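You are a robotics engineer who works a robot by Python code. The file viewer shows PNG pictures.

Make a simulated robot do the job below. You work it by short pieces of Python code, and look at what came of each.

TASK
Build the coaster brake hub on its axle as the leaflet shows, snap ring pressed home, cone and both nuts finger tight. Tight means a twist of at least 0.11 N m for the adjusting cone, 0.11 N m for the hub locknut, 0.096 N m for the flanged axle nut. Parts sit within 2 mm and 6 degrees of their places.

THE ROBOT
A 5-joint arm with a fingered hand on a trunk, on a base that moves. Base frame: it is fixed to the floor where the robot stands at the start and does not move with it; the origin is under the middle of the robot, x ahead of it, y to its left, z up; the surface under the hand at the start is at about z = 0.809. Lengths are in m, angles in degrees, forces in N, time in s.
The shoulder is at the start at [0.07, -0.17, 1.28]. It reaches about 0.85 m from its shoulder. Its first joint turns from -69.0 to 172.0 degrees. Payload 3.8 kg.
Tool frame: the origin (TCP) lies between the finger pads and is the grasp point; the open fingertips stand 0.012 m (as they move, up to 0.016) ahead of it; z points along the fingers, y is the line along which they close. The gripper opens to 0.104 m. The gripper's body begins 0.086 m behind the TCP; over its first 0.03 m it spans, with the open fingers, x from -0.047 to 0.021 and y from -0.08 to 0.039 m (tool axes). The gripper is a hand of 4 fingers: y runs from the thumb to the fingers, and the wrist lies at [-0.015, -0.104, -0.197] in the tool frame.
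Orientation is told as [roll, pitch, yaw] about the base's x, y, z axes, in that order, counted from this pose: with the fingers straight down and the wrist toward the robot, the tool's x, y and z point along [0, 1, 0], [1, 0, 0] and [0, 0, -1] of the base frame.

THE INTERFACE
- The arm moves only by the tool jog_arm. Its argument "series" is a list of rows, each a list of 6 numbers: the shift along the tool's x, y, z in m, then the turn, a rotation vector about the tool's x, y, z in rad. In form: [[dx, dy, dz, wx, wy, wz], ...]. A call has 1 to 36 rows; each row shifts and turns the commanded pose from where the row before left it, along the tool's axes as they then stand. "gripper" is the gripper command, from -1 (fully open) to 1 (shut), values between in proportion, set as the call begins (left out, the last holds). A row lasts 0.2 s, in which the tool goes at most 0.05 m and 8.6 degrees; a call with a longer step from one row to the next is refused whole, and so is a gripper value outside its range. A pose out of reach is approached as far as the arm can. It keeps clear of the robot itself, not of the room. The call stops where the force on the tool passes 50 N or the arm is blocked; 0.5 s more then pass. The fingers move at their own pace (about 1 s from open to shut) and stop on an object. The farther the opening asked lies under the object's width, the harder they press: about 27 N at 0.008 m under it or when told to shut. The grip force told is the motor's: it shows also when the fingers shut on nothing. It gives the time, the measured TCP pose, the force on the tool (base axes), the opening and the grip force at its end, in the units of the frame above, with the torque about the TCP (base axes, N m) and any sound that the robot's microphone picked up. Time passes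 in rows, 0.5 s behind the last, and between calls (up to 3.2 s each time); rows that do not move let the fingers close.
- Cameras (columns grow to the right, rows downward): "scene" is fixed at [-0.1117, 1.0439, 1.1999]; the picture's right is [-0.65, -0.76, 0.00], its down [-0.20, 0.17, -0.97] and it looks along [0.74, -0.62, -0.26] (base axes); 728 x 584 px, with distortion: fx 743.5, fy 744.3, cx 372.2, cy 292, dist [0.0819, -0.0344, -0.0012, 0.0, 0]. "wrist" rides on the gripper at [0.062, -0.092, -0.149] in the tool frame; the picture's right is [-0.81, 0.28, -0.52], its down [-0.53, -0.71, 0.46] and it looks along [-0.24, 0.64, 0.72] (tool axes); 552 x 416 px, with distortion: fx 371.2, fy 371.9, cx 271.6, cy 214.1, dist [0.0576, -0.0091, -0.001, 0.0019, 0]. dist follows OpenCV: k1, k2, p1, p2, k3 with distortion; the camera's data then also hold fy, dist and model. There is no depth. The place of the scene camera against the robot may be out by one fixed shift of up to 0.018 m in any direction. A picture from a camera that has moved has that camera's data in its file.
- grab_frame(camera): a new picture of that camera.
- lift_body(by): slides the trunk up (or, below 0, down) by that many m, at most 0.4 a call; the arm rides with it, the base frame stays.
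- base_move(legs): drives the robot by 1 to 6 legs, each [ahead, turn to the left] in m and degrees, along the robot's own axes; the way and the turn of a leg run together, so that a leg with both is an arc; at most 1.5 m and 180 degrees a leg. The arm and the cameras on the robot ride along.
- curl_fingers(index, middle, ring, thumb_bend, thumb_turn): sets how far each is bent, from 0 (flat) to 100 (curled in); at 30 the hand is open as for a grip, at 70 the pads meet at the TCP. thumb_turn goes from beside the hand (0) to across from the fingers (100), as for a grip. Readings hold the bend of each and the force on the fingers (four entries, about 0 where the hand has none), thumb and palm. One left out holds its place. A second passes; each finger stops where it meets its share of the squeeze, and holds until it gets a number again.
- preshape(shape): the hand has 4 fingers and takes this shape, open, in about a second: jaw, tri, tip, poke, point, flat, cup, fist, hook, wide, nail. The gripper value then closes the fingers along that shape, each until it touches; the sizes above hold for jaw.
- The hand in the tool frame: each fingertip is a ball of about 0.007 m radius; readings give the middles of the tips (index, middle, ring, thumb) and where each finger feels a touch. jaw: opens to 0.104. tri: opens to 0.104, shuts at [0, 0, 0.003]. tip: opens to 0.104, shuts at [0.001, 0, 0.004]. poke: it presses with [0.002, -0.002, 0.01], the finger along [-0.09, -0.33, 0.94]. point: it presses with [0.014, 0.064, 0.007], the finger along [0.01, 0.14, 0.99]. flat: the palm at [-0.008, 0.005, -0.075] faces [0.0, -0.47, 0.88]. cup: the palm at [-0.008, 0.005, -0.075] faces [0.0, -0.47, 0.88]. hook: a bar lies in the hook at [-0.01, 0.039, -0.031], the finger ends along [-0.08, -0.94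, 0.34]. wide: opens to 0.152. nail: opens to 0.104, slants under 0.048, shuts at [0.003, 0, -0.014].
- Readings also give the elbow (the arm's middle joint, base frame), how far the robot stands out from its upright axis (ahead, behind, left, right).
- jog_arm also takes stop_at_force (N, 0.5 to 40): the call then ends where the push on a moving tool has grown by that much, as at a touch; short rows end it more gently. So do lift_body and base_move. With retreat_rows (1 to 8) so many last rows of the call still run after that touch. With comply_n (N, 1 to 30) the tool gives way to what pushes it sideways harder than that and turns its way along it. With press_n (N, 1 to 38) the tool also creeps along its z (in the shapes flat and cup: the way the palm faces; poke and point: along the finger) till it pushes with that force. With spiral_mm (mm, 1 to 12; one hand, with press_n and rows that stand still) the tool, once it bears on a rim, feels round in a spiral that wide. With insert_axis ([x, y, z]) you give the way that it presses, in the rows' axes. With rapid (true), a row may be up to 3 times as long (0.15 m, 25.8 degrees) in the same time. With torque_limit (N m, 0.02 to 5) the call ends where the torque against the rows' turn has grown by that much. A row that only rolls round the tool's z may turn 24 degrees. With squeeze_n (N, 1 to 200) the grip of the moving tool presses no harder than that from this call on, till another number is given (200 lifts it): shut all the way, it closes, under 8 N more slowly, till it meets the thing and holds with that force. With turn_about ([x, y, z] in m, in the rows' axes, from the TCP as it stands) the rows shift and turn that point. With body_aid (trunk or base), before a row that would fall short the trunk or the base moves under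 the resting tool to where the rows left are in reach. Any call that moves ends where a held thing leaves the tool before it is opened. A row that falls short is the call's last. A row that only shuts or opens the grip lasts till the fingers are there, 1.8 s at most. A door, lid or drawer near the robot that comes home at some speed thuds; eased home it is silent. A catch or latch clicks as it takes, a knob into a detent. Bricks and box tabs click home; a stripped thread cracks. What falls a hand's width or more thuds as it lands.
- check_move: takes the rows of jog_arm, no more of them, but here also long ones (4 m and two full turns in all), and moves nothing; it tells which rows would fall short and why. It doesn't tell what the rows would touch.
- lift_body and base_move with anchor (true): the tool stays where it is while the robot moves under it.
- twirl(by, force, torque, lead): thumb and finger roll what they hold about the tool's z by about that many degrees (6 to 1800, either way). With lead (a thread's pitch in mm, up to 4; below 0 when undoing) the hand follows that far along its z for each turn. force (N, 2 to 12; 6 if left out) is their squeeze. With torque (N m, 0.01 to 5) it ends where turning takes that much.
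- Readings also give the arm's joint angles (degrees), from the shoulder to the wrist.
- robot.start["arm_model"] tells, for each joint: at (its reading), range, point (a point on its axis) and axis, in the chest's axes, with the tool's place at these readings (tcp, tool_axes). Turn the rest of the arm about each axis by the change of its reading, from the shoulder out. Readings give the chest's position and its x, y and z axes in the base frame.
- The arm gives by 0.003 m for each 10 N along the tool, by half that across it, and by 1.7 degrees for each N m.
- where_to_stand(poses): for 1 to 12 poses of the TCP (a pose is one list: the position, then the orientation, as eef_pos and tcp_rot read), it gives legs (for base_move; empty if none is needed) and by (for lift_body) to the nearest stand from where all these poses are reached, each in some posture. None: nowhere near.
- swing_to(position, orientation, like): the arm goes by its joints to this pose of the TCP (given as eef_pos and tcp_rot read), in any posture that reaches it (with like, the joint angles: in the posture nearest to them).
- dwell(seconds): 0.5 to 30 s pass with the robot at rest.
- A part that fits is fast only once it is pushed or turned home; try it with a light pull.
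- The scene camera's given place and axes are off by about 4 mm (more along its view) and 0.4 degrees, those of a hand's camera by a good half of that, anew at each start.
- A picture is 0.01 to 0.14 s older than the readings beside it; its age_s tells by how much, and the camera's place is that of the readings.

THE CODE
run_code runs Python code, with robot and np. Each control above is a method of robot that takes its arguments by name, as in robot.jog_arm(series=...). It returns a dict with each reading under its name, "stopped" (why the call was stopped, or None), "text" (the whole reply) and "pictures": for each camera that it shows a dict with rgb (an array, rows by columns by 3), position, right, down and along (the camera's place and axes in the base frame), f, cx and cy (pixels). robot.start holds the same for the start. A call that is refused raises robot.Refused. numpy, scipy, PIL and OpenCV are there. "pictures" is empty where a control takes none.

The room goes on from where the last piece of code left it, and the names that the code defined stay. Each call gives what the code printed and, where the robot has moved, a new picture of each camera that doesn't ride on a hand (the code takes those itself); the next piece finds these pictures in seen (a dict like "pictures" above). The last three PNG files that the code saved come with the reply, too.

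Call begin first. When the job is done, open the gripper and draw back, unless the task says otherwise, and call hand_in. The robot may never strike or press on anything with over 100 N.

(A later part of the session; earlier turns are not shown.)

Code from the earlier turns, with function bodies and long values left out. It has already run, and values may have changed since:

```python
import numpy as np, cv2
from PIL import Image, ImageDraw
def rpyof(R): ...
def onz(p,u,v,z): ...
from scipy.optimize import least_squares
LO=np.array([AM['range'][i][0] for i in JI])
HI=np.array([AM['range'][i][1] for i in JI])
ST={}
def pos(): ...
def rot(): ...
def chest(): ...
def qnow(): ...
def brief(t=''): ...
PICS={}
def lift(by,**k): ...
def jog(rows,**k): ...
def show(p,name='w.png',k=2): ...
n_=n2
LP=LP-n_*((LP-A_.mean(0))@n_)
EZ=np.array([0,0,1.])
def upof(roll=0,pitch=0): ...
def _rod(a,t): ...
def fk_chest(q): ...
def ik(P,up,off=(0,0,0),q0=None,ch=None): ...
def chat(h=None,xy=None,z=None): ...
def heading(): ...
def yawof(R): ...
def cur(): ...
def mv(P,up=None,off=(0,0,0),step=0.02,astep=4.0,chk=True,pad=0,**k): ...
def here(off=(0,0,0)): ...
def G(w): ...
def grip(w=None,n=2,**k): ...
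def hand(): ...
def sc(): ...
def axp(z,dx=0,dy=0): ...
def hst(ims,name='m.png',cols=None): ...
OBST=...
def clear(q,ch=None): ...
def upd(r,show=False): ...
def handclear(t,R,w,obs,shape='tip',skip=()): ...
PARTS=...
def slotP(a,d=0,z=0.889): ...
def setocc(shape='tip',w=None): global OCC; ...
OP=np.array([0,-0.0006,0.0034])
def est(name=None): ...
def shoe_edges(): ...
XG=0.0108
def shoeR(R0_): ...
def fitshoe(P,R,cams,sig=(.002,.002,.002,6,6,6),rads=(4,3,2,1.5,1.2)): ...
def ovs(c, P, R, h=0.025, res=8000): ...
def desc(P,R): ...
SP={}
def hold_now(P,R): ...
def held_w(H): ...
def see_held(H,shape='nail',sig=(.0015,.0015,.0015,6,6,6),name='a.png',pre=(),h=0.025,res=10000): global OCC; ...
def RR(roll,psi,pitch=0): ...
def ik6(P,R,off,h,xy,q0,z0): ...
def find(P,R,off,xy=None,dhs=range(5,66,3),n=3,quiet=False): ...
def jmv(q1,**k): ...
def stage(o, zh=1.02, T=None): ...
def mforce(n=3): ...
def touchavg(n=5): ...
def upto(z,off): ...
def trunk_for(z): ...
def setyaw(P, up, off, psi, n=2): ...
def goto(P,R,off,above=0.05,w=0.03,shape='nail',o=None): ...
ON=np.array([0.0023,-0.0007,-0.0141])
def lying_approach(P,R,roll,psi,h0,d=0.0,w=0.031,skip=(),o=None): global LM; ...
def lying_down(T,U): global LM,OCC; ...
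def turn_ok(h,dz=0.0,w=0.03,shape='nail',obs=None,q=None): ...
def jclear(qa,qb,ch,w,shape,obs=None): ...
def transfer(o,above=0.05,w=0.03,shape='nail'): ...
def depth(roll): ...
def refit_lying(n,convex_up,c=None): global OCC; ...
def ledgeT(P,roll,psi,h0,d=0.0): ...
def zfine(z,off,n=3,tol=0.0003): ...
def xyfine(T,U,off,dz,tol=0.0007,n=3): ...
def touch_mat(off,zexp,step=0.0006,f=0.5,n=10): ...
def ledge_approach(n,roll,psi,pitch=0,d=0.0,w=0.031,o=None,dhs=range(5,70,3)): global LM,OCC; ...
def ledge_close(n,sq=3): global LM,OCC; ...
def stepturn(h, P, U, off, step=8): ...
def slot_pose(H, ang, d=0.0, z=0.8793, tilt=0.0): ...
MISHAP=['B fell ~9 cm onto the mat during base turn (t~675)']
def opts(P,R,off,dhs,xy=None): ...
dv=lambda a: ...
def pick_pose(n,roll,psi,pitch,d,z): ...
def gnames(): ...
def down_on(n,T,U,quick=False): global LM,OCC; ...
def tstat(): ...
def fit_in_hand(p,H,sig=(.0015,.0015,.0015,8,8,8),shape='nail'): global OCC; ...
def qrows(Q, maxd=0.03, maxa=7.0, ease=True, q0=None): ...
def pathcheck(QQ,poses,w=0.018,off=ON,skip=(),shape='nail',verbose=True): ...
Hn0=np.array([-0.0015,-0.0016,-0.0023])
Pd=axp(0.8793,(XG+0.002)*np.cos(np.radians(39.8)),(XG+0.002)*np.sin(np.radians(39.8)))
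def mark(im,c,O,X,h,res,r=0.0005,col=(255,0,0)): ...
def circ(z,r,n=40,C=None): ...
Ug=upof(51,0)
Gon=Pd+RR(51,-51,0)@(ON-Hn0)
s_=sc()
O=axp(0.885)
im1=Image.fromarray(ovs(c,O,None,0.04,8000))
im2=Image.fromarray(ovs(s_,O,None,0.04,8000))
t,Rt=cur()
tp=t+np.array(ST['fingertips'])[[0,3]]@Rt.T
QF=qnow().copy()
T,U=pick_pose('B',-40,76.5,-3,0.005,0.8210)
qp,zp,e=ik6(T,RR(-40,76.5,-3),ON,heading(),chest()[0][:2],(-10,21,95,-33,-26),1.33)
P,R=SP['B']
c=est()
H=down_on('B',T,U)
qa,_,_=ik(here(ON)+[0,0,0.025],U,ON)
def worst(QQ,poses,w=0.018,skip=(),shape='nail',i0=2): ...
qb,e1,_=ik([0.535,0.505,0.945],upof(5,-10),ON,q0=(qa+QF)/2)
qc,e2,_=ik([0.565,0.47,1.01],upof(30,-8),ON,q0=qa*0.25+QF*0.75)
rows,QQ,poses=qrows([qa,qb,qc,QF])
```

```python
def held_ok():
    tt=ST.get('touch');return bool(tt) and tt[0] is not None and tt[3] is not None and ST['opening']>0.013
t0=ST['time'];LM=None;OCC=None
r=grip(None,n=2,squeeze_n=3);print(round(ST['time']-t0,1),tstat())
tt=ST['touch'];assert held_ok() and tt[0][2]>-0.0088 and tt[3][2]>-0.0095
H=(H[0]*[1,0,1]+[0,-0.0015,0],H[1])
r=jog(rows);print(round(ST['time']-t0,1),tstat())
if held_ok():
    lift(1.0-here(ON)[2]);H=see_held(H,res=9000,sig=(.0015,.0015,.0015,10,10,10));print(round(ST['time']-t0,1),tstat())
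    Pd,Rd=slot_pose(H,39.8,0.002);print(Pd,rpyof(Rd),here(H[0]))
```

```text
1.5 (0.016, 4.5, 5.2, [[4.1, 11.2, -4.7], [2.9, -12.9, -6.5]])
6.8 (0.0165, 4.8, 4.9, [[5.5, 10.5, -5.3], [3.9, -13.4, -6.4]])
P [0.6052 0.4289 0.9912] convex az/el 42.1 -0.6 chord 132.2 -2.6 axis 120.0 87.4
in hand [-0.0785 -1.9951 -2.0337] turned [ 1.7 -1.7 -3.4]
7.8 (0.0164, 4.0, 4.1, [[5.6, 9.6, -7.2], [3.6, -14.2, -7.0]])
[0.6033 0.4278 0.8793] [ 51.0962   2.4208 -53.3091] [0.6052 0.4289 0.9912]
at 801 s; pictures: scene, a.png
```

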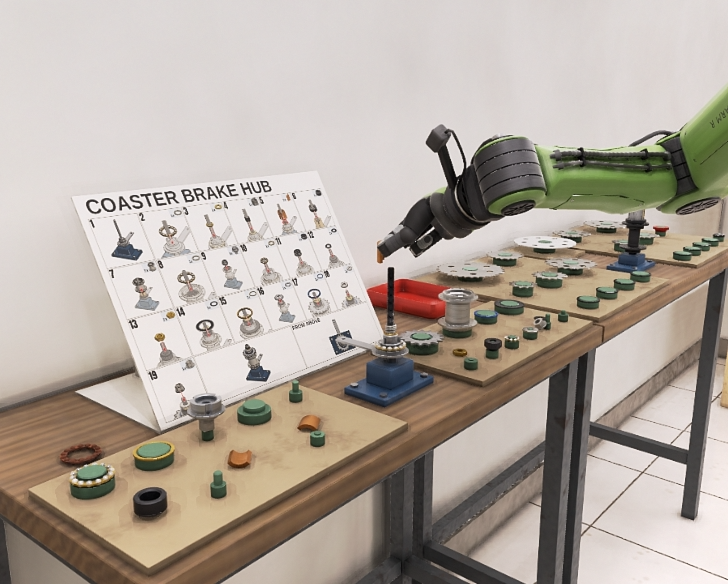

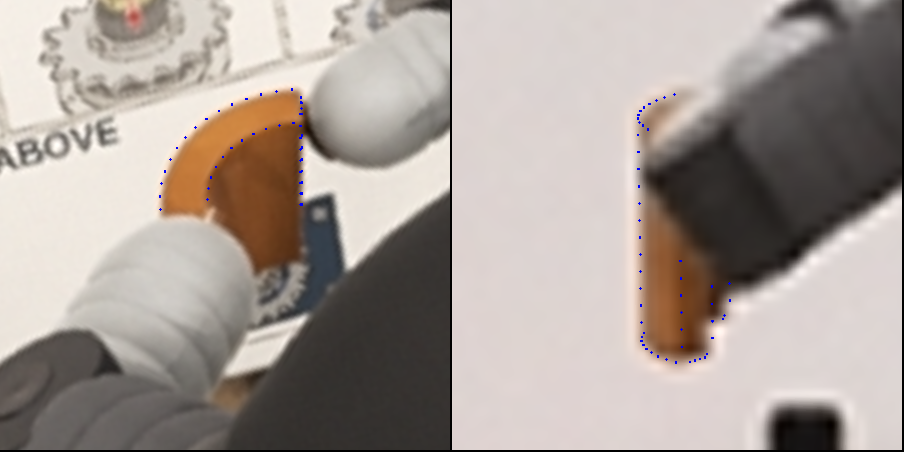

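```python
Ud=Rd.T@EZ;off=H[0]
mv(np.r_[Pd[:2],here(off)[2]],Ud,off);c=est();print((here(off)-Pd)*1e3,rpyof(c['R']).round(1))
lift(Pd[2]+0.012-here(off)[2]);c=est();e=Pd-here(off);print(round(ST['time']-t0,1),e*1e3,tstat(),c['n'])
if held_ok():
    if np.abs(e[:2]).max()>0.0009: mv(here(off)+np.r_[e[:2]*0.8,0],Ud,off);c=est();e=Pd-here(off);print(e*1e3)
    lift(e[2]+0.0003);print(round(ST['time']-t0,1),tstat(),ST['ft_force'])
    H=see_held(H,res=9000,sig=(.0015,.0015,.0015,6,6,6));P,R=held_w(H);print('radial,tang,z',((P-axp(0.8793))@np.c_[dv(39.8),dv(129.8),EZ]-[XG,0,0])*1e3)
```

```text
[  1.0523   1.4948 111.2364] [ 51.1   2.5 -54.7]
NEW heard thud
STOPPED: the held thing left the tool; the commanded pose is now the measured one
9.6 [   0.275    -0.2652 -107.4518] (0.0064, 0.0, 0.0, []) 69
at 803 s; pictures: scene
```

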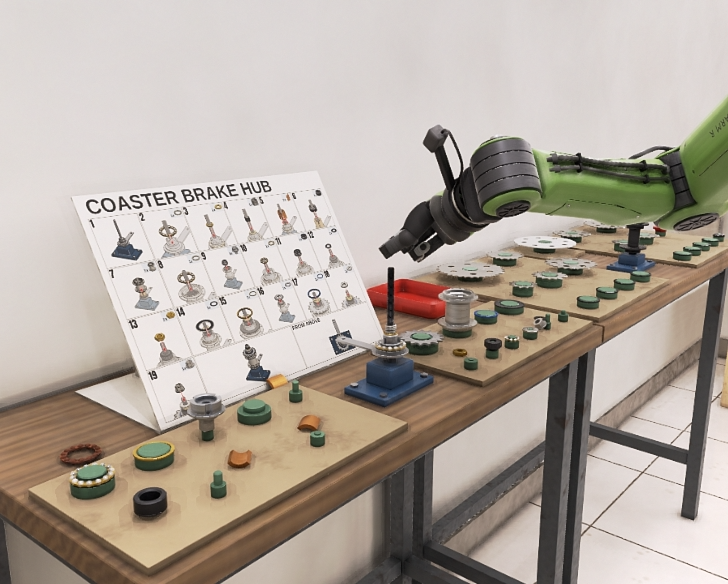

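```python
MISHAP.append('B fell ~18 cm from above axle (thud), landed on table near leaflet foot (t~803)')
grip(0.031,squeeze_n=20);lift(0.05);LM=None;c=est('e1');s_=sc();print(c['n'])
Xs=onz(s_,277,383,0.808);print(Xs)
hst([ovs(s_,Xs,None,0.06,6000),ovs(s_,axp(0.865),None,0.06,6000)],'a.png');show(PICS['e1'],'w.png',2)
```

```text
77
[0.6923 0.5365 0.808 ]
at 805 s; pictures: scene, a.png, w.png
```

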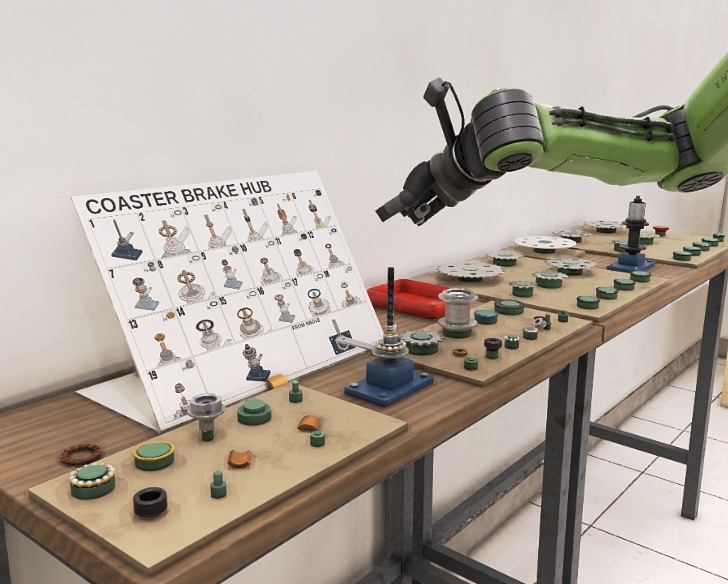

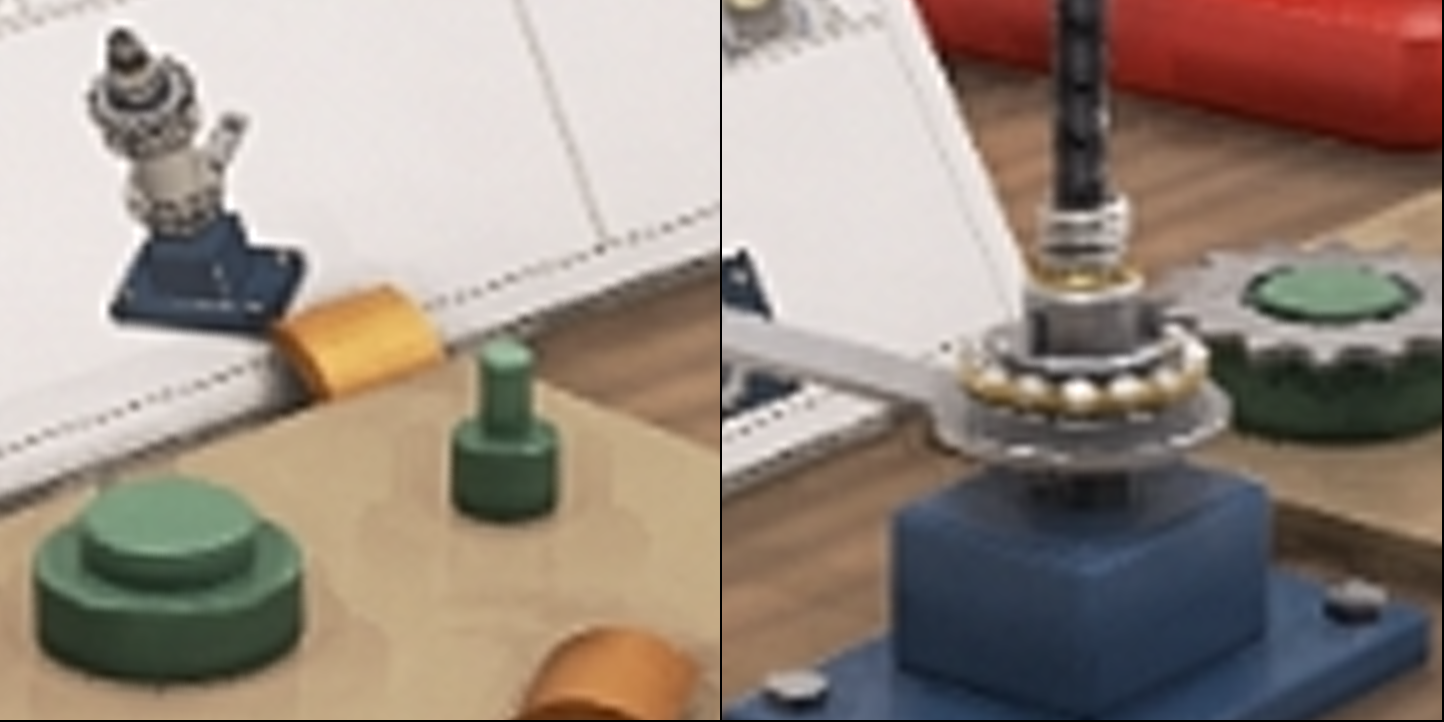

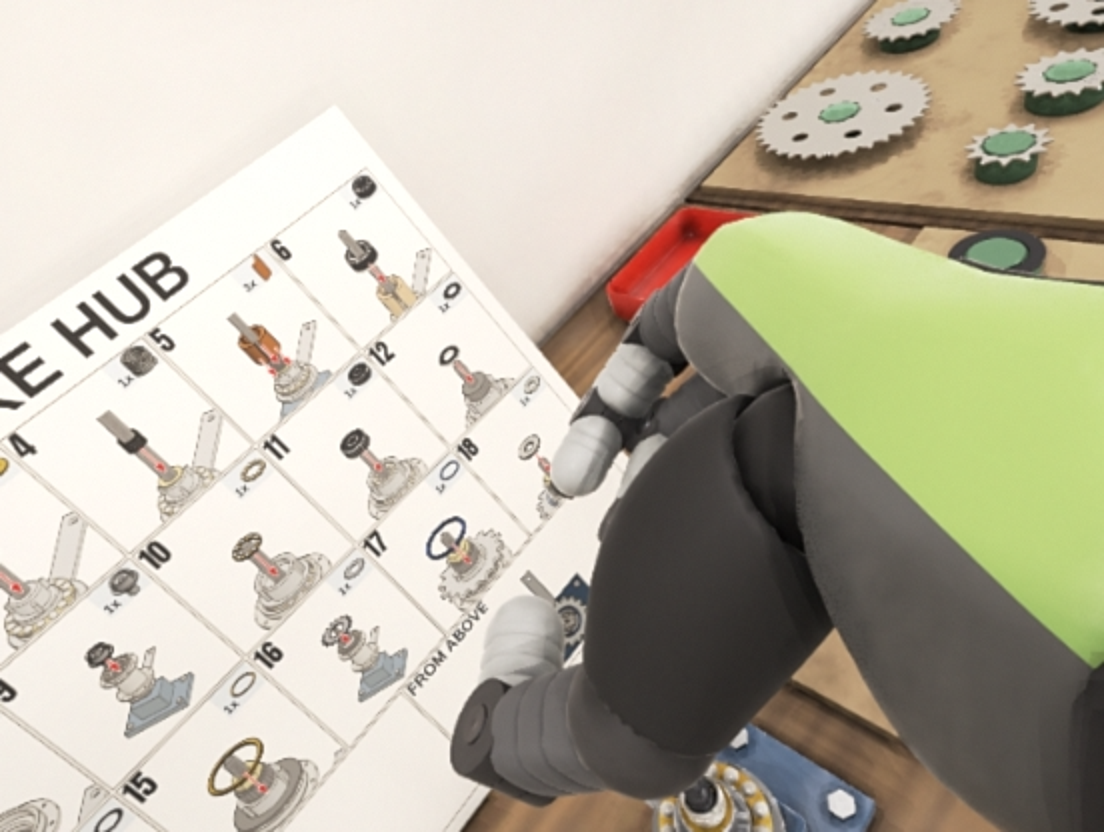

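```python
print(LP,n_,np.degrees(np.arcsin(n_[2])))
PB=onz(s_,277,383,0.8125);print(PB,(PB-LP)@n_)
for roll in (-35,-45,-55):
    print('gutter',roll,handclear(PB+[0,0,0.003]-RR(roll,100)@OP,RR(roll,100),0.034,PARTS,'tip',skip=('B',)),handclear(PB+[0,0,0.004]-RR(roll,100)@ON,RR(roll,100),0.034,PARTS,'nail',skip=('B',)));opts(PB,RR(roll,100),OP,range(30,85,5))
def ik6(P,R,off,h,xy,q0,z0):
    A=_rod(EZ,np.radians(h));P=np.array(P,float)
    def f(x):
        p,Q=fk_chest(x[:5]);E=(A@Q)@R.T;e=np.array([E[2,1]-E[1,2],E[0,2]-E[2,0],E[1,0]-E[0,1]])*0.5
        return np.r_[(np.r_[xy,x[5]/100]+A@(p+Q@off)-P)*10,e,0.2*(3-np.trace(E))]
    lo=np.r_[LO+3,85];hi=np.r_[HI-3,146];lo[1]=-7
    s=least_squares(f,np.clip(np.r_[q0,z0*100],lo+.1,hi-.1),bounds=(lo,hi),xtol=1e-6,ftol=1e-8,max_nfev=40)
    return s.x[:5],s.x[5]/100,np.linalg.norm(s.fun)
for roll in (60,68,76):
    print(39.8,roll);opts(slotP(39.8,0,0.885),RR(roll,-50.2),ON,range(20,60,3))
for roll in (-65,-72):
    print(159.8,roll);opts(slotP(159.8,0,0.885),RR(roll,69.8),ON,range(5,60,4))
```

```text
[0.7947 0.7287 1.0433] [-0.8537 -0.1478  0.4994] 29.961224527328504
[0.6829 0.5425 0.8125] 0.007725731574385827
gutter -35 [(1.5, 'index0', 'leaflet'), (1.5, 'thumb0', 'leaflet'), (14.3, 'index1', 'leaflet')] [(2.3, 'thumb0', 'leaflet'), (2.4, 'index0', 'leaflet'), (5.0, 'ring2', 'leaflet')]
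gutter -45 [(1.5, 'index0', 'leaflet'), (1.5, 'thumb0', 'leaflet'), (14.8, 'index1', 'leaflet')] [(2.4, 'index0', 'leaflet'), (2.5, 'thumb0', 'leaflet'), (6.2, 'thumb1', 'leaflet')]
gutter -55 [(1.5, 'index0', 'leaflet'), (1.6, 'thumb0', 'leaflet'), (10.0, 'middle0', 'pegs')] [(2.5, 'index0', 'leaflet'), (2.5, 'thumb0', 'leaflet'), (6.4, 'thumb1', 'leaflet')]
39.8 60
   h 42 z 0.959 [  25.3   44.2  134.5 -108.8  114.2] sens -0.28 (0.047, 'fore-table')
   h 45 z 1.022 [  7.8  54.  134.6 -99.5 131.8] sens -0.85 (0.049, 'wrist-table')
   h 48 z 1.058 [ -5.4  63.8 133.8 -94.5 147.9] sens -1.48 (0.049, 'wrist-table')
   h 51 z 1.088 [-19.3  75.2 132.6 -91.1 166.3] sens -2.28 (0.049, 'wrist-table')
39.8 68
   h 42 z 0.915 [  28.3   46.2  136.1 -106.8  118.2] sens -0.25 (0.034, 'wrist-table')
   h 45 z 0.976 [  9.3  58.7 137.1 -98.4 138.4] sens -0.84 (0.034, 'wrist-table')
   h 48 z 1.013 [ -7.2  72.9 136.8 -94.  160. ] sens -1.47 (0.034, 'wrist-table')
39.8 76
   h 42 z 0.85 [  37.    46.1  136.  -107.   117.4] sens -0.01 (0.018, 'wrist-table')
   h 45 z 0.924 [ 13.2  62.3 138.7 -97.8 142.9] sens -0.74 (0.018, 'wrist-table')
159.8 -65
   h 29 z 1.028 [ 24.6  12.6 129.5 -84.8 -62.2] sens -0.19 (0.06, 'cam-table')
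   h 33 z 1.073 [ 14.9  21.3 129.6 -76.6 -52.4] sens -0.42 (0.06, 'cam-table')
   h 37 z 1.088 [  8.7  31.  130.6 -73.8 -41.6] sens -0.71 (0.06, 'cam-table')
   h 41 z 1.093 [  2.6  42.4 132.1 -72.8 -28.6] sens -1.18 (0.06, 'cam-table')
   h 45 z 1.089 [ -5.4  57.7 134.1 -72.7 -11. ] sens -2.4 (0.06, 'cam-table')
159.8 -72
   h 33 z 0.976 [ 27.5  20.8 134.2 -88.4 -60. ] sens -0.29 (0.05, 'cam-table')
   h 37 z 1.012 [ 17.3  31.5 135.4 -82.1 -47.9] sens -0.61 (0.05, 'cam-table')
   h 41 z 1.027 [  9.4  44.  136.7 -79.5 -33.9] sens -1.09 (0.05, 'cam-table')
   h 45 z 1.031 [ -0.2  60.8 138.3 -78.3 -14.6] sens -2.2 (0.05, 'cam-table')
at 805 s; pictures: none, as the robot has not moved
```

```python
def find2(P,R,off,xy=None,dhs=range(5,90,5),show=True,minc=0.01):
    xy=chest()[0][:2] if xy is None else np.array(xy,float);b=np.degrees(np.arctan2(P[1]-xy[1],P[0]-xy[0]));out=[];up=R.T@EZ;roll=np.degrees(np.arcsin(up[0]))
    for dh in dhs:
        h=round(b+dh);seen_=[]
        for q0,z0 in (((0,dh-17,100,-60,roll*1.4+(dh-17)*1.7),1.3),((-25,45,60,20,roll*1.3+50),1.4)):
            q,z,e=ik6(P,R,np.array(off),h,xy,q0,z0)
            if e>2e-3 or any(np.abs(q-s).max()<2 for s in seen_): continue
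            seen_.append(q);ch=chat(h,xy,z);cl=clear(q,ch);q2,e2,R2=ik(np.array(P)+[0,0,0.01],up,off,q,ch);sens=(yawof(R2)-yawof(R)+180)%360-180
            if cl[0]>minc:
                out.append((0,h,round(float(z),3),q.round(1),round(float(sens),2),cl))
                if show:print('   h',h,'z',round(z,3),q.round(),'sens',round(sens,2),cl)
    return out
for xy in (None,(0.03,0.36),(0.08,0.30)):
    print(xy);find2(PB,RR(-45,100),OP,xy=xy)
```

```text
None
(0.03, 0.36)
(0.08, 0.3)
at 805 s; pictures: none, as the robot has not moved
```

```python
for xy in ((-0.041,0.375),(0.07,0.33),(0.1,0.2)):
  for h in (40,55,70,85):
    s=''
    for z in (1.15,1.3,1.42):
      for roll in (-30,-45):
        ch=chat(h,xy,z);q,e,Rr=ik(PB,upof(roll,0),OP,(0,h-30,90,-40,-20),ch)
        s+=' | %4.0f %5.3f'%(yawof(Rr),clear(q,ch)[0]) if e<2e-3 else ' |     -     '
    print(xy,h,s)
print(OBST)
```

```text
(-0.041, 0.375) 40  |   53 0.042 |   67 0.014 |   56 0.037 |   70 0.014 |     -      |     -     
(-0.041, 0.375) 55  |   37 0.051 |   58 0.014 |   49 0.050 |   70 0.014 |   56 0.038 |   74 0.014
(-0.041, 0.375) 70  |    2 0.026 |   35 0.014 |   31 0.051 |   81 0.009 |   53 0.044 |   81 0.011
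(-0.041, 0.375) 85  |  -49 -0.019 |  -19 0.014 |   59 0.032 |     -      |   59 0.031 |   95 -0.027
(0.07, 0.33) 40  |   66 0.010 |   79 0.014 |   68 0.010 |   80 0.013 |   69 0.009 |   80 0.012
(0.07, 0.33) 55  |   54 0.005 |   73 0.011 |   63 0.014 |   82 0.008 |   68 0.010 |   85 0.000
(0.07, 0.33) 70  |   24 0.011 |   77 -0.001 |   57 0.015 |  101 -0.039 |   71 0.003 |   95 -0.027
(0.07, 0.33) 85  |     -      |     -      |   57 0.023 |     -      |   93 -0.032 |  118 -0.022
(0.1, 0.2) 40  |   84 -0.027 |   93 -0.020 |   82 -0.019 |   91 -0.015 |     -      |     -     
(0.1, 0.2) 55  |   74 -0.013 |   88 -0.008 |   77 -0.013 |   90 -0.015 |   79 -0.013 |   91 -0.018
(0.1, 0.2) 70  |   59 -0.011 |   81 -0.009 |   71 -0.008 |   92 -0.019 |   78 -0.011 |   96 -0.028
(0.1, 0.2) 85  |   20 -0.007 |   60 0.003 |   59 0.003 |  120 -0.020 |   80 -0.015 |  107 -0.044
{'shell': ([0.684, 0.2, 0.81], [0.684, 0.2, 0.86], 0.035), 'driver': ([0.598, 0.689, 0.81], [0.598, 0.689, 0.845], 0.024), 'cone': ([0.5935, 0.4196, 0.81], [0.5935, 0.4196, 0.85], 0.04)}
at 805 s; pictures: none, as the robot has not moved
```

```python
PARTS.pop('B',None)
for roll in (15,25,35,50):
    Rg=RR(roll,-80);print('roll',roll,handclear(PB+[0,0,0.003]-Rg@OP,Rg,0.034,PARTS,'tip'))
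    for xy in ((-0.041,0.375),(0.05,0.44)):
        b=np.degrees(np.arctan2(PB[1]-xy[1],PB[0]-xy[0]))
        for h in range(40,110,6):
            for q0,z0 in (((0,50,125,-90,140),1.1),((-20,80,120,-60,165),1.1)):
                q,z,e=ik6(PB,Rg,OP,h,xy,q0,z0)
                if e<2e-3: print('   ',xy,h,round(z,3),q.round(),clear(q,chat(h,xy,z)));break
```

```text
roll 15 [(1.5, 'index0', 'leaflet'), (1.6, 'thumb0', 'leaflet'), (6.1, 'ring0', 'pegs')]
    (-0.041, 0.375) 70 1.237 [  25.   42.   59. -104.  130.] (0.05, 'cam-leaf')
    (-0.041, 0.375) 76 1.339 [ 25.  41.  33. -82. 135.] (0.05, 'cam-leaf')
    (-0.041, 0.375) 82 1.366 [ 31.  43.  10. -66. 136.] (0.05, 'cam-leaf')
    (0.05, 0.44) 64 1.294 [   7.   36.   82. -109.  138.] (0.05, 'cam-leaf')
    (0.05, 0.44) 70 1.399 [  6.  33.  59. -89. 144.] (0.05, 'cam-leaf')
roll 25 [(0.1, 'ring0', 'pegs'), (0.6, 'ring1', 'pegs'), (1.5, 'index0', 'leaflet')]
    (-0.041, 0.375) 70 1.193 [  18.   46.   75. -108.  138.] (0.047, 'wrist-table')
    (-0.041, 0.375) 76 1.318 [ 13.  42.  53. -87. 146.] (0.047, 'wrist-table')
    (-0.041, 0.375) 82 1.377 [ 16.  42.  31. -71. 150.] (0.047, 'wrist-table')
    (-0.041, 0.375) 88 1.394 [ 22.  44.   8. -56. 150.] (0.047, 'wrist-table')
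    (0.05, 0.44) 70 1.327 [  -4.   38.   82. -100.  154.] (0.047, 'wrist-table')
    (0.05, 0.44) 76 1.404 [ -5.  36.  65. -85. 159.] (0.047, 'wrist-table')
    (0.05, 0.44) 82 1.46 [ -2.  34.  45. -71. 163.] (0.047, 'wrist-table')
roll 35 [(-5.5, 'ring0', 'pegs'), (-1.4, 'ring1', 'pegs'), (1.4, 'index0', 'leaflet')]
    (-0.041, 0.375) 76 1.261 [  4.  47.  71. -95. 156.] (0.034, 'wrist-table')
    (-0.041, 0.375) 82 1.338 [  2.  44.  54. -81. 162.] (0.034, 'wrist-table')
    (-0.041, 0.375) 88 1.386 [  4.  43.  35. -67. 165.] (0.034, 'wrist-table')
    (-0.041, 0.375) 94 1.405 [ 10.  43.  12. -53. 166.] (0.034, 'wrist-table')
    (0.05, 0.44) 70 1.247 [ -10.   45.  100. -109.  162.] (0.034, 'wrist-table')
roll 50 [(-6.1, 'ring0', 'pegs'), (-3.4, 'middle0', 'pegs'), (-2.4, 'ring1', 'pegs')]
    (-0.041, 0.375) 76 1.156 [  -5.   56.   91. -106.  168.] (0.007, 'wrist-table')
at 805 s; pictures: none, as the robot has not moved
```

```python
upd(robot.preshape(shape='tip'));grip(0.036,squeeze_n=20);hand()
Rg=RR(17,-80);q,z,e=ik6(PB,Rg,OP,78,chest()[0][:2],(20,42,40,-80,140),1.35);print(q,z,e)
transfer((0,78,z,q),0.06,0.036,'tip');LM=None;c=est('g1');s_=sc();print(c['n'],here(OP))
hst([ovs(c,PB,None,0.04,9000),ovs(s_,PB,None,0.04,9000)],'a.png');show(PICS['g1'],'w.png',1.5)
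```

```text
op 0.0367 g 0.1 ff [0.0, 0.0, 0.1, 0.0, 0.1, 0.0] bend [56.0, 93.0, 95.0, 56.0, 100.0] tips [[-0.8, 24.6, 4.2], [-7.5, -3.1, -47.3], [-25.1, -7.1, -54.9], [0.8, -26.4, 3.1]] {}
[ 24.1989  41.2545  28.5122 -76.446  138.2122] 1.3562044627624061 6.208840791390024e-12
transfer 1 via 1.416 t 819.7 p [0.6824, 0.5408, 0.8737] rpy [16.8, -0.2, -79.9] F [0.9, 0.1, -0.8] T [0.01, -0.03, -0.03] op 0.0368 g 0.0 q [24.0, 41.2, 28.6, -76.5, 138.1] base [-0.0397, 0.3722, 78.0] cz 1.4143
38 [0.6825 0.5412 0.87  ]
at 820 s; pictures: scene, a.png, w.png
```

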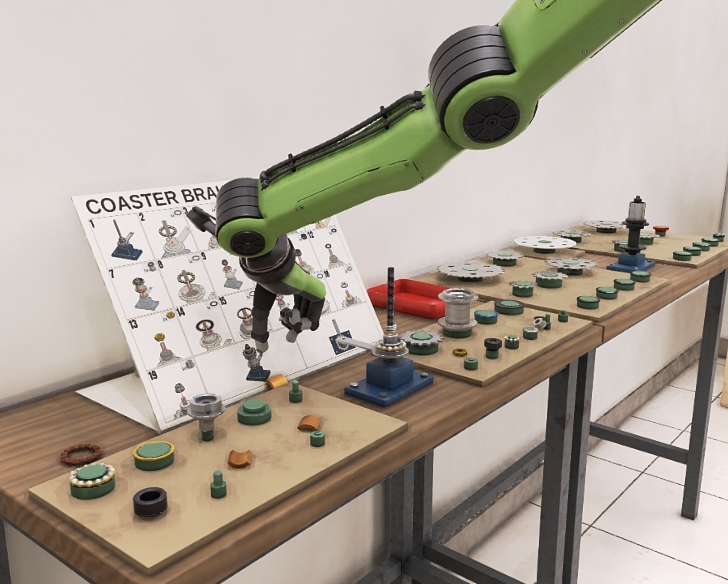

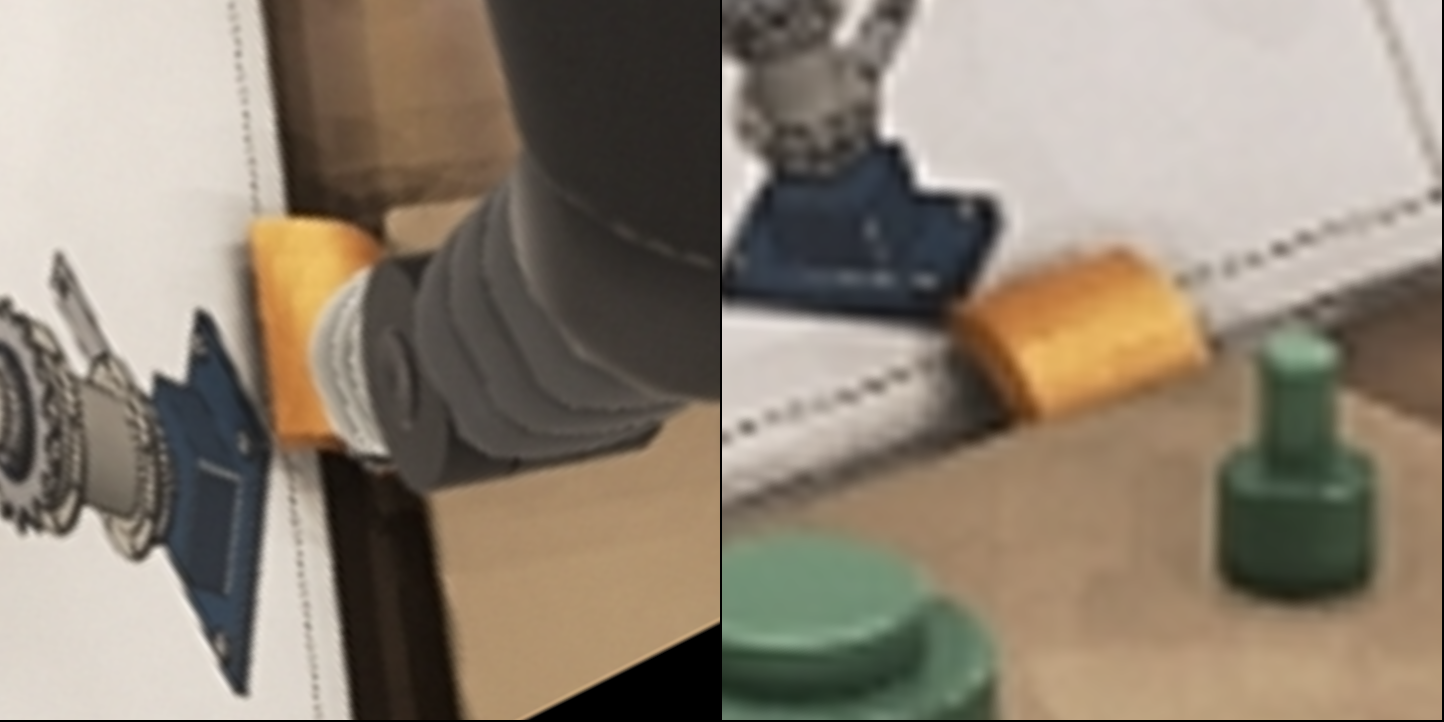

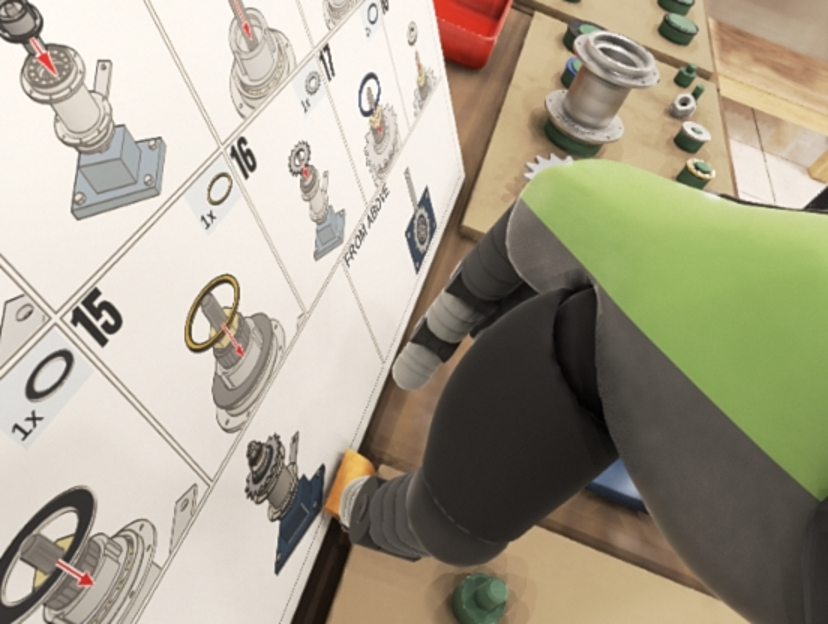

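```python
best=None
setocc('tip')
for tilt in (40,50):
    Zs=dv(99.8);Xs=dv(189.8)*np.sin(np.radians(tilt))+EZ*np.cos(np.radians(tilt));Rs=np.c_[Xs,np.cross(Zs,Xs),Zs]
    Pf,Rf=fitshoe(PB+[0.001,0,0],Rs,[c,s_],(.003,.003,.003,8,8,3),(6,4,3,2,1.5,1.2));print(desc(Pf,Rf))
    W=lambda X,Y:Pf+Rf@np.array([X-XG,Y,0])
    for nm,(X,Y) in dict(oc1=(.0089,.0118),oc2=(.0089,-.0118),ic1=(.006,.008),ic2=(.006,-.008),mid=(.0124,0)).items(): p_=W(X,Y);print('  ',nm,p_,'leaf',round((p_-LP)@n_*1e3,1))
hst([ovs(c,Pf,Rf,0.025,12000),ovs(s_,Pf,Rf,0.025,12000)],'a.png');OCC=None
```

```text
P [0.6824 0.5435 0.8153] convex az/el -168.1 53.0 chord 8.6 37.0 axis 99.8 1.6
   oc1 [0.6928 0.5451 0.8209] leaf 3.0
   oc2 [0.6742 0.5423 0.8067] leaf 12.2
   ic1 [0.6915 0.545  0.8163] leaf 1.8
   ic2 [0.6789 0.5431 0.8066] leaf 8.1
   mid [0.6814 0.5433 0.8166] leaf 10.8
P [0.685  0.5399 0.8111] convex az/el -170.3 37.1 chord 12.6 52.9 axis 100.7 -1.4
   oc1 [0.6934 0.5417 0.8194] leaf 2.2
   oc2 [0.6795 0.5386 0.8005] leaf 5.2
   ic1 [0.6935 0.5416 0.8146] leaf -0.2
   ic2 [0.684  0.5395 0.8018] leaf 1.8
   mid [0.6837 0.5397 0.8121] leaf 7.2
at 820 s; pictures: a.png
```

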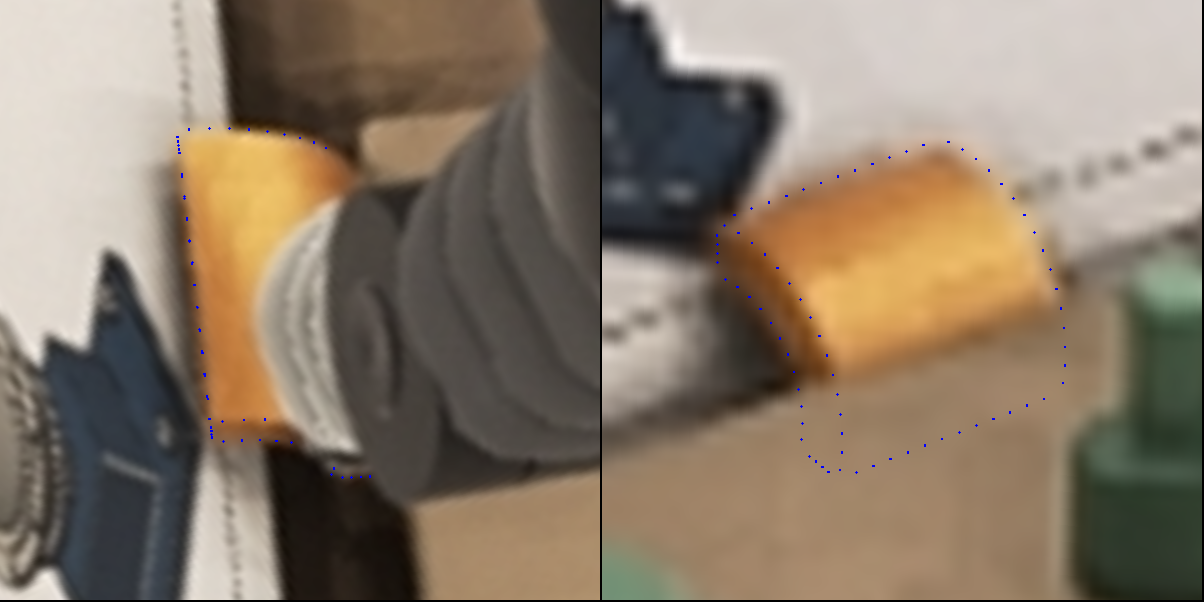

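```python
def gut(tilt,yb):
    Zs=dv(99.8);Xs=dv(189.8)*np.sin(np.radians(tilt))+EZ*np.cos(np.radians(tilt));Rs=np.c_[Xs,np.cross(Zs,Xs),Zs]
    cs=np.array([[X-XG,Y,0] for X,Y in ((.0089,.0118),(.0089,-.0118),(.006,.008),(.006,-.008))])@Rs.T
    P=np.array([0.683,0.542,0.0])+Zs*yb;P[2]=0.803-cs[:,2].min();d=((P+cs-LP)@n_).min();P=P+dv(9.8)*d/0.8664;return P,Rs
setocc('tip');ims=[];ims2=[]
for tilt in (38,44,50):
    Pg,Rg_=gut(tilt,0.0);print(tilt,Pg,((Pg+Rg_[:,0]*0.0016-LP)@n_*1e3).round(1));ims.append(ovs(c,Pg,Rg_,0.022,12000));ims2.append(ovs(s_,Pg,Rg_,0.022,12000))
hst(ims+ims2,'a.png',3);OCC=None
```

```text
38 [0.6828 0.542  0.8118] 8.9
44 [0.684  0.5422 0.8126] 8.4
50 [0.6852 0.5424 0.8133] 7.7
at 820 s; pictures: a.png
```

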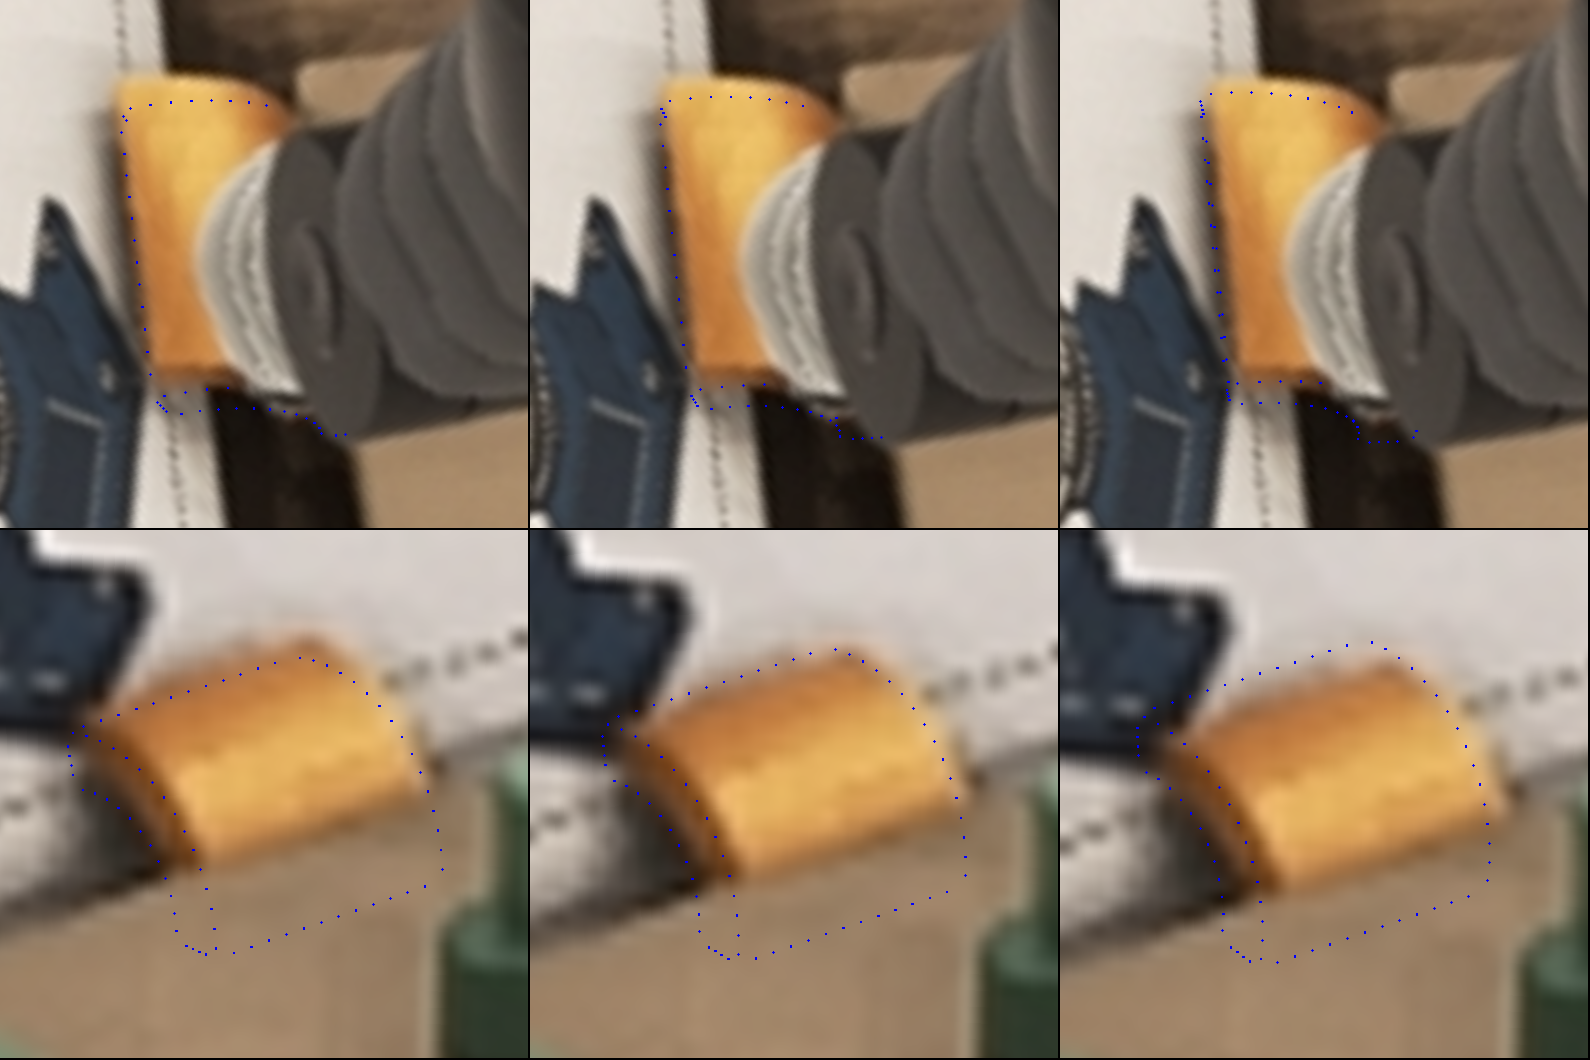

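```python
Pg,Rg_=gut(41,-0.002);T=Pg+Rg_[:,0]*0.0024;U=upof(17,0);print(T)
lift(T[2]+0.02-here(OP)[2],stop_at_force=2);c=xyfine(T,U,OP,0,tol=0.0005)
lift(T[2]+0.003-here(OP)[2],stop_at_force=1.5);c=xyfine(T,U,OP,0,tol=0.0005,n=1);c=zfine(T[2],OP);print(here(OP),ST['finger forces'],c['n'])
t,Rt=cur();tp=np.array(ST['fingertips']);print('tips in shoe frame',((t+tp[[0,3]]@Rt.T-Pg)@Rg_*1e3).round(1).tolist())
s_=sc();setocc('tip');hst([ovs(c,Pg,Rg_,0.03,9000),ovs(s_,Pg,Rg_,0.03,9000)],'a.png');OCC=None
```

```text
[0.6822 0.5398 0.814 ]
xy err [-0.3 -0.7] rpy [ 17.    0.1 -82.2] n 14
xy err [0.3 0.3] rpy [ 17.    0.3 -82.1] n 12
[0.6815 0.5402 0.8142] [0.0, 0.1, 0.0, 0.1, 0.0, 0.0] 14
tips in shoe frame [[3.0, -2.1, -24.7], [2.5, 1.3, 26.2]]
at 827 s; pictures: scene, a.png
```

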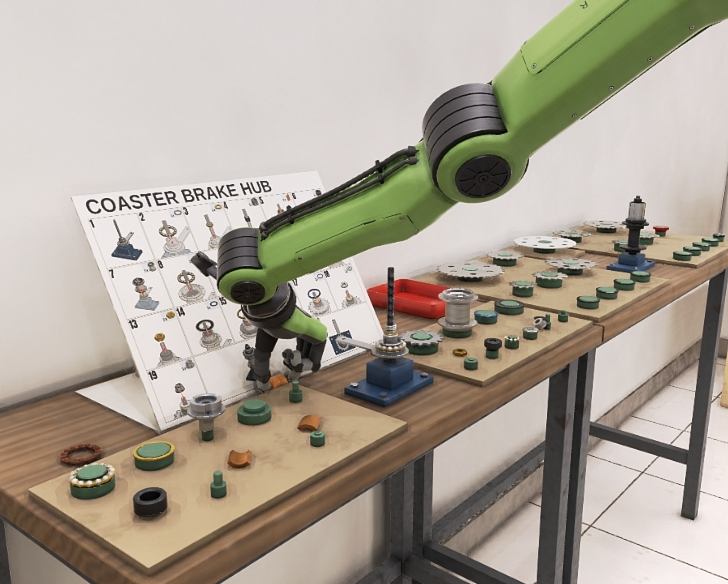

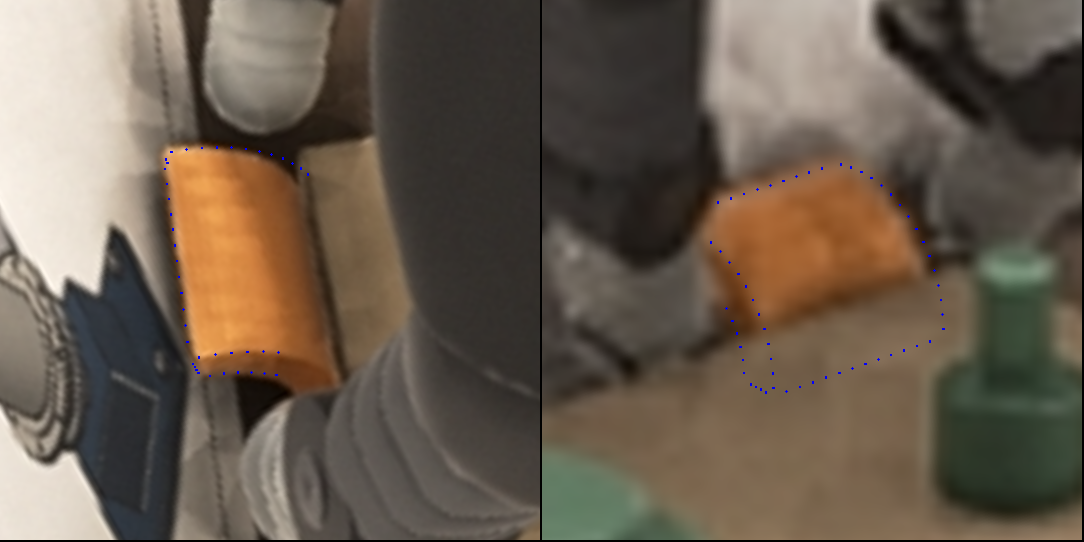

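```python
lift(-0.0008);c=est();H=hold_now(Pg,Rg_);print(ST['finger forces'])
grip(None,n=2,squeeze_n=4);print(tstat(),ST['mean force'])
lift(0.012);print(tstat());H=see_held(H,'tip',res=9000,sig=(.0015,.0015,.0015,10,10,10))
```

```text
[0.1, 0.0, 0.1, 0.0, 0.5, 0.1]
(0.023, 3.9, 2.6, [[-2.3, 14.1, 4.4], [0.4, -13.3, 4.1]]) [0.76, -0.14, 0.72]
(0.0228, 2.4, 2.4, [[0.5, 12.3, 4.9], [1.3, -12.9, 3.5]])
P [0.6847 0.5408 0.8225] convex az/el -168.1 41.8 chord 9.3 48.2 axis 100.8 1.3
in hand [ 2.0791 -0.6923  6.1042] turned [ 1.9  7.3 -0.4]
at 830 s; pictures: scene, a.png
```

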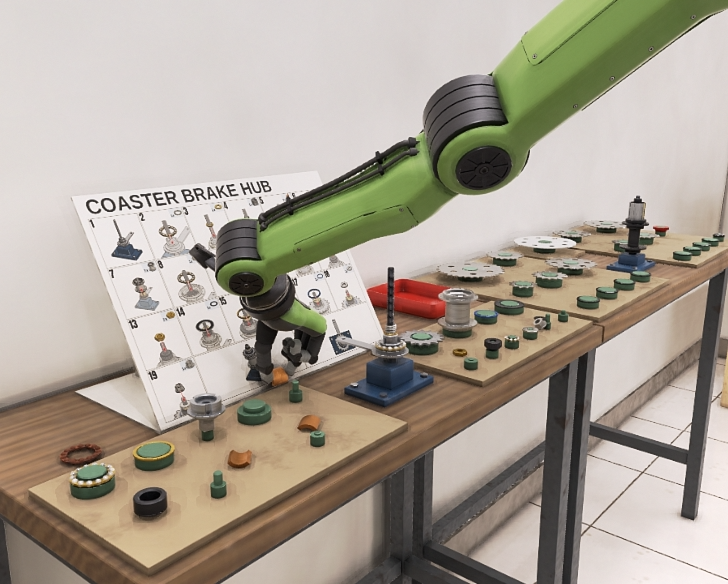

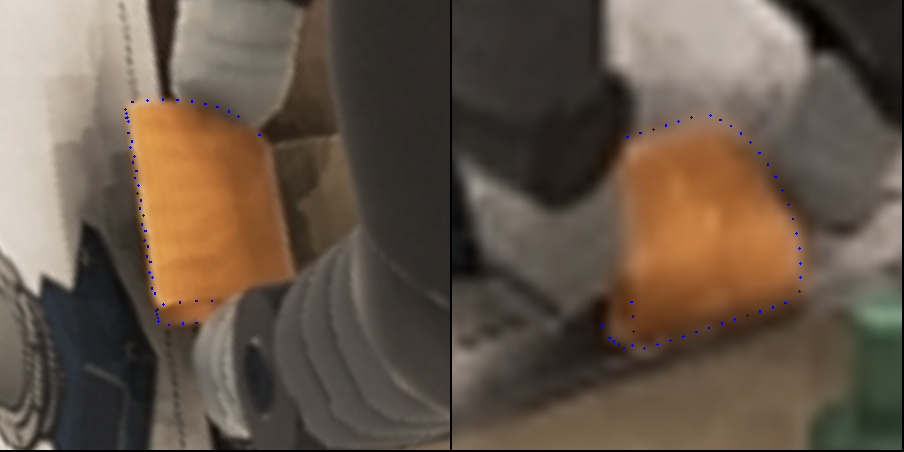

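```python
lift(0.03);print(tstat(),chest()[0][2])
for xy in ((0.585,0.535),(0.555,0.525)):
  for roll in (15,8,0,-8):
    s=''
    for z in (1.36,1.40,1.44):
        q,e,Rr=ik(np.r_[xy,0.819],upof(roll,0),OP,ch=chat(None,None,z));s+=' | %s %4.0f %s'%(q.round(),yawof(Rr),clear(q,chat(None,None,z))[0]) if e<2e-3 else ' | - '
    print(xy,roll,s)
```

```text
(0.0228, 2.4, 2.5, [[-0.3, 13.3, 5.3], [1.5, -11.9, 3.1]]) 1.3994
(0.585, 0.535) 15  | -  | -  | [ 25.  32.  19. -77. 155.]  -94 0.064
(0.585, 0.535) 8  | -  | -  | [ 32.  33.   8. -71. 143.]  -88 0.069
(0.585, 0.535) 0  | -  | -  | [ 32.  34.   6. -68. 128.]  -76 0.072
(0.585, 0.535) -8  | -  | -  | [ 28.  34.  14. -71. 112.]  -61 0.073
(0.555, 0.525) 15  | -  | -  | - 
(0.555, 0.525) 8  | -  | -  | - 
(0.555, 0.525) 0  | -  | -  | - 
(0.555, 0.525) -8  | -  | -  | -
at 831 s; pictures: scene
```

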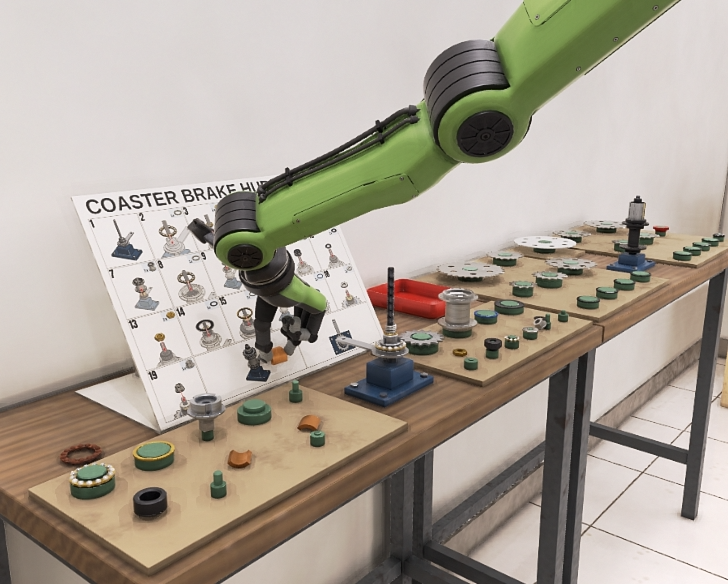

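```python
lift(0.08);U=upof(-13,0);T=np.array([0.583,0.535,0.819])
q,e,Rr=ik(T+[0,0,0.04],U,OP,(26,34,18,-73,102));print(q,e,yawof(Rr));assert e<2e-3
rows,QQ,poses=qrows([q],maxa=4);wc=worst(QQ,poses,0.024,shape='tip',i0=0);print(len(rows),wc,min(p[2] for p,_ in poses));assert wc[1][0]>10 and wc[0][0]>0.01
jog(rows);print(tstat());H=see_held(H,'tip',res=9000,sig=(.0015,.0015,.0015,10,10,10))
def shoe_low(P,R):
    P0_,_,_,_=shoe_edges();return (P+(P0_-[XG,0,0])@R.T)[:,2].min()
print(shoe_low(*held_w(H)),here(OP))
```

```text
[ 21.29    34.3696  26.1447 -75.2281 102.1763] 9.999999510076758e-08 -49.333287049724646
14 ((0.104, 'cam-driver'), (33.5, 'index0', 'pegs')) 0.8622903099775884
(0.0228, 2.3, 2.4, [[-0.3, 13.5, 4.8], [1.0, -13.4, 3.3]])
P [0.5834 0.5343 0.8573] convex az/el -127.2 70.5 chord 41.1 19.1 axis 132.4 3.7
in hand [ 2.1846 -0.6574  6.1582] turned [ 1.2  0.9 -0.1]
0.8494748060431179 [0.5823 0.5333 0.8605]
at 837 s; pictures: scene, a.png
```

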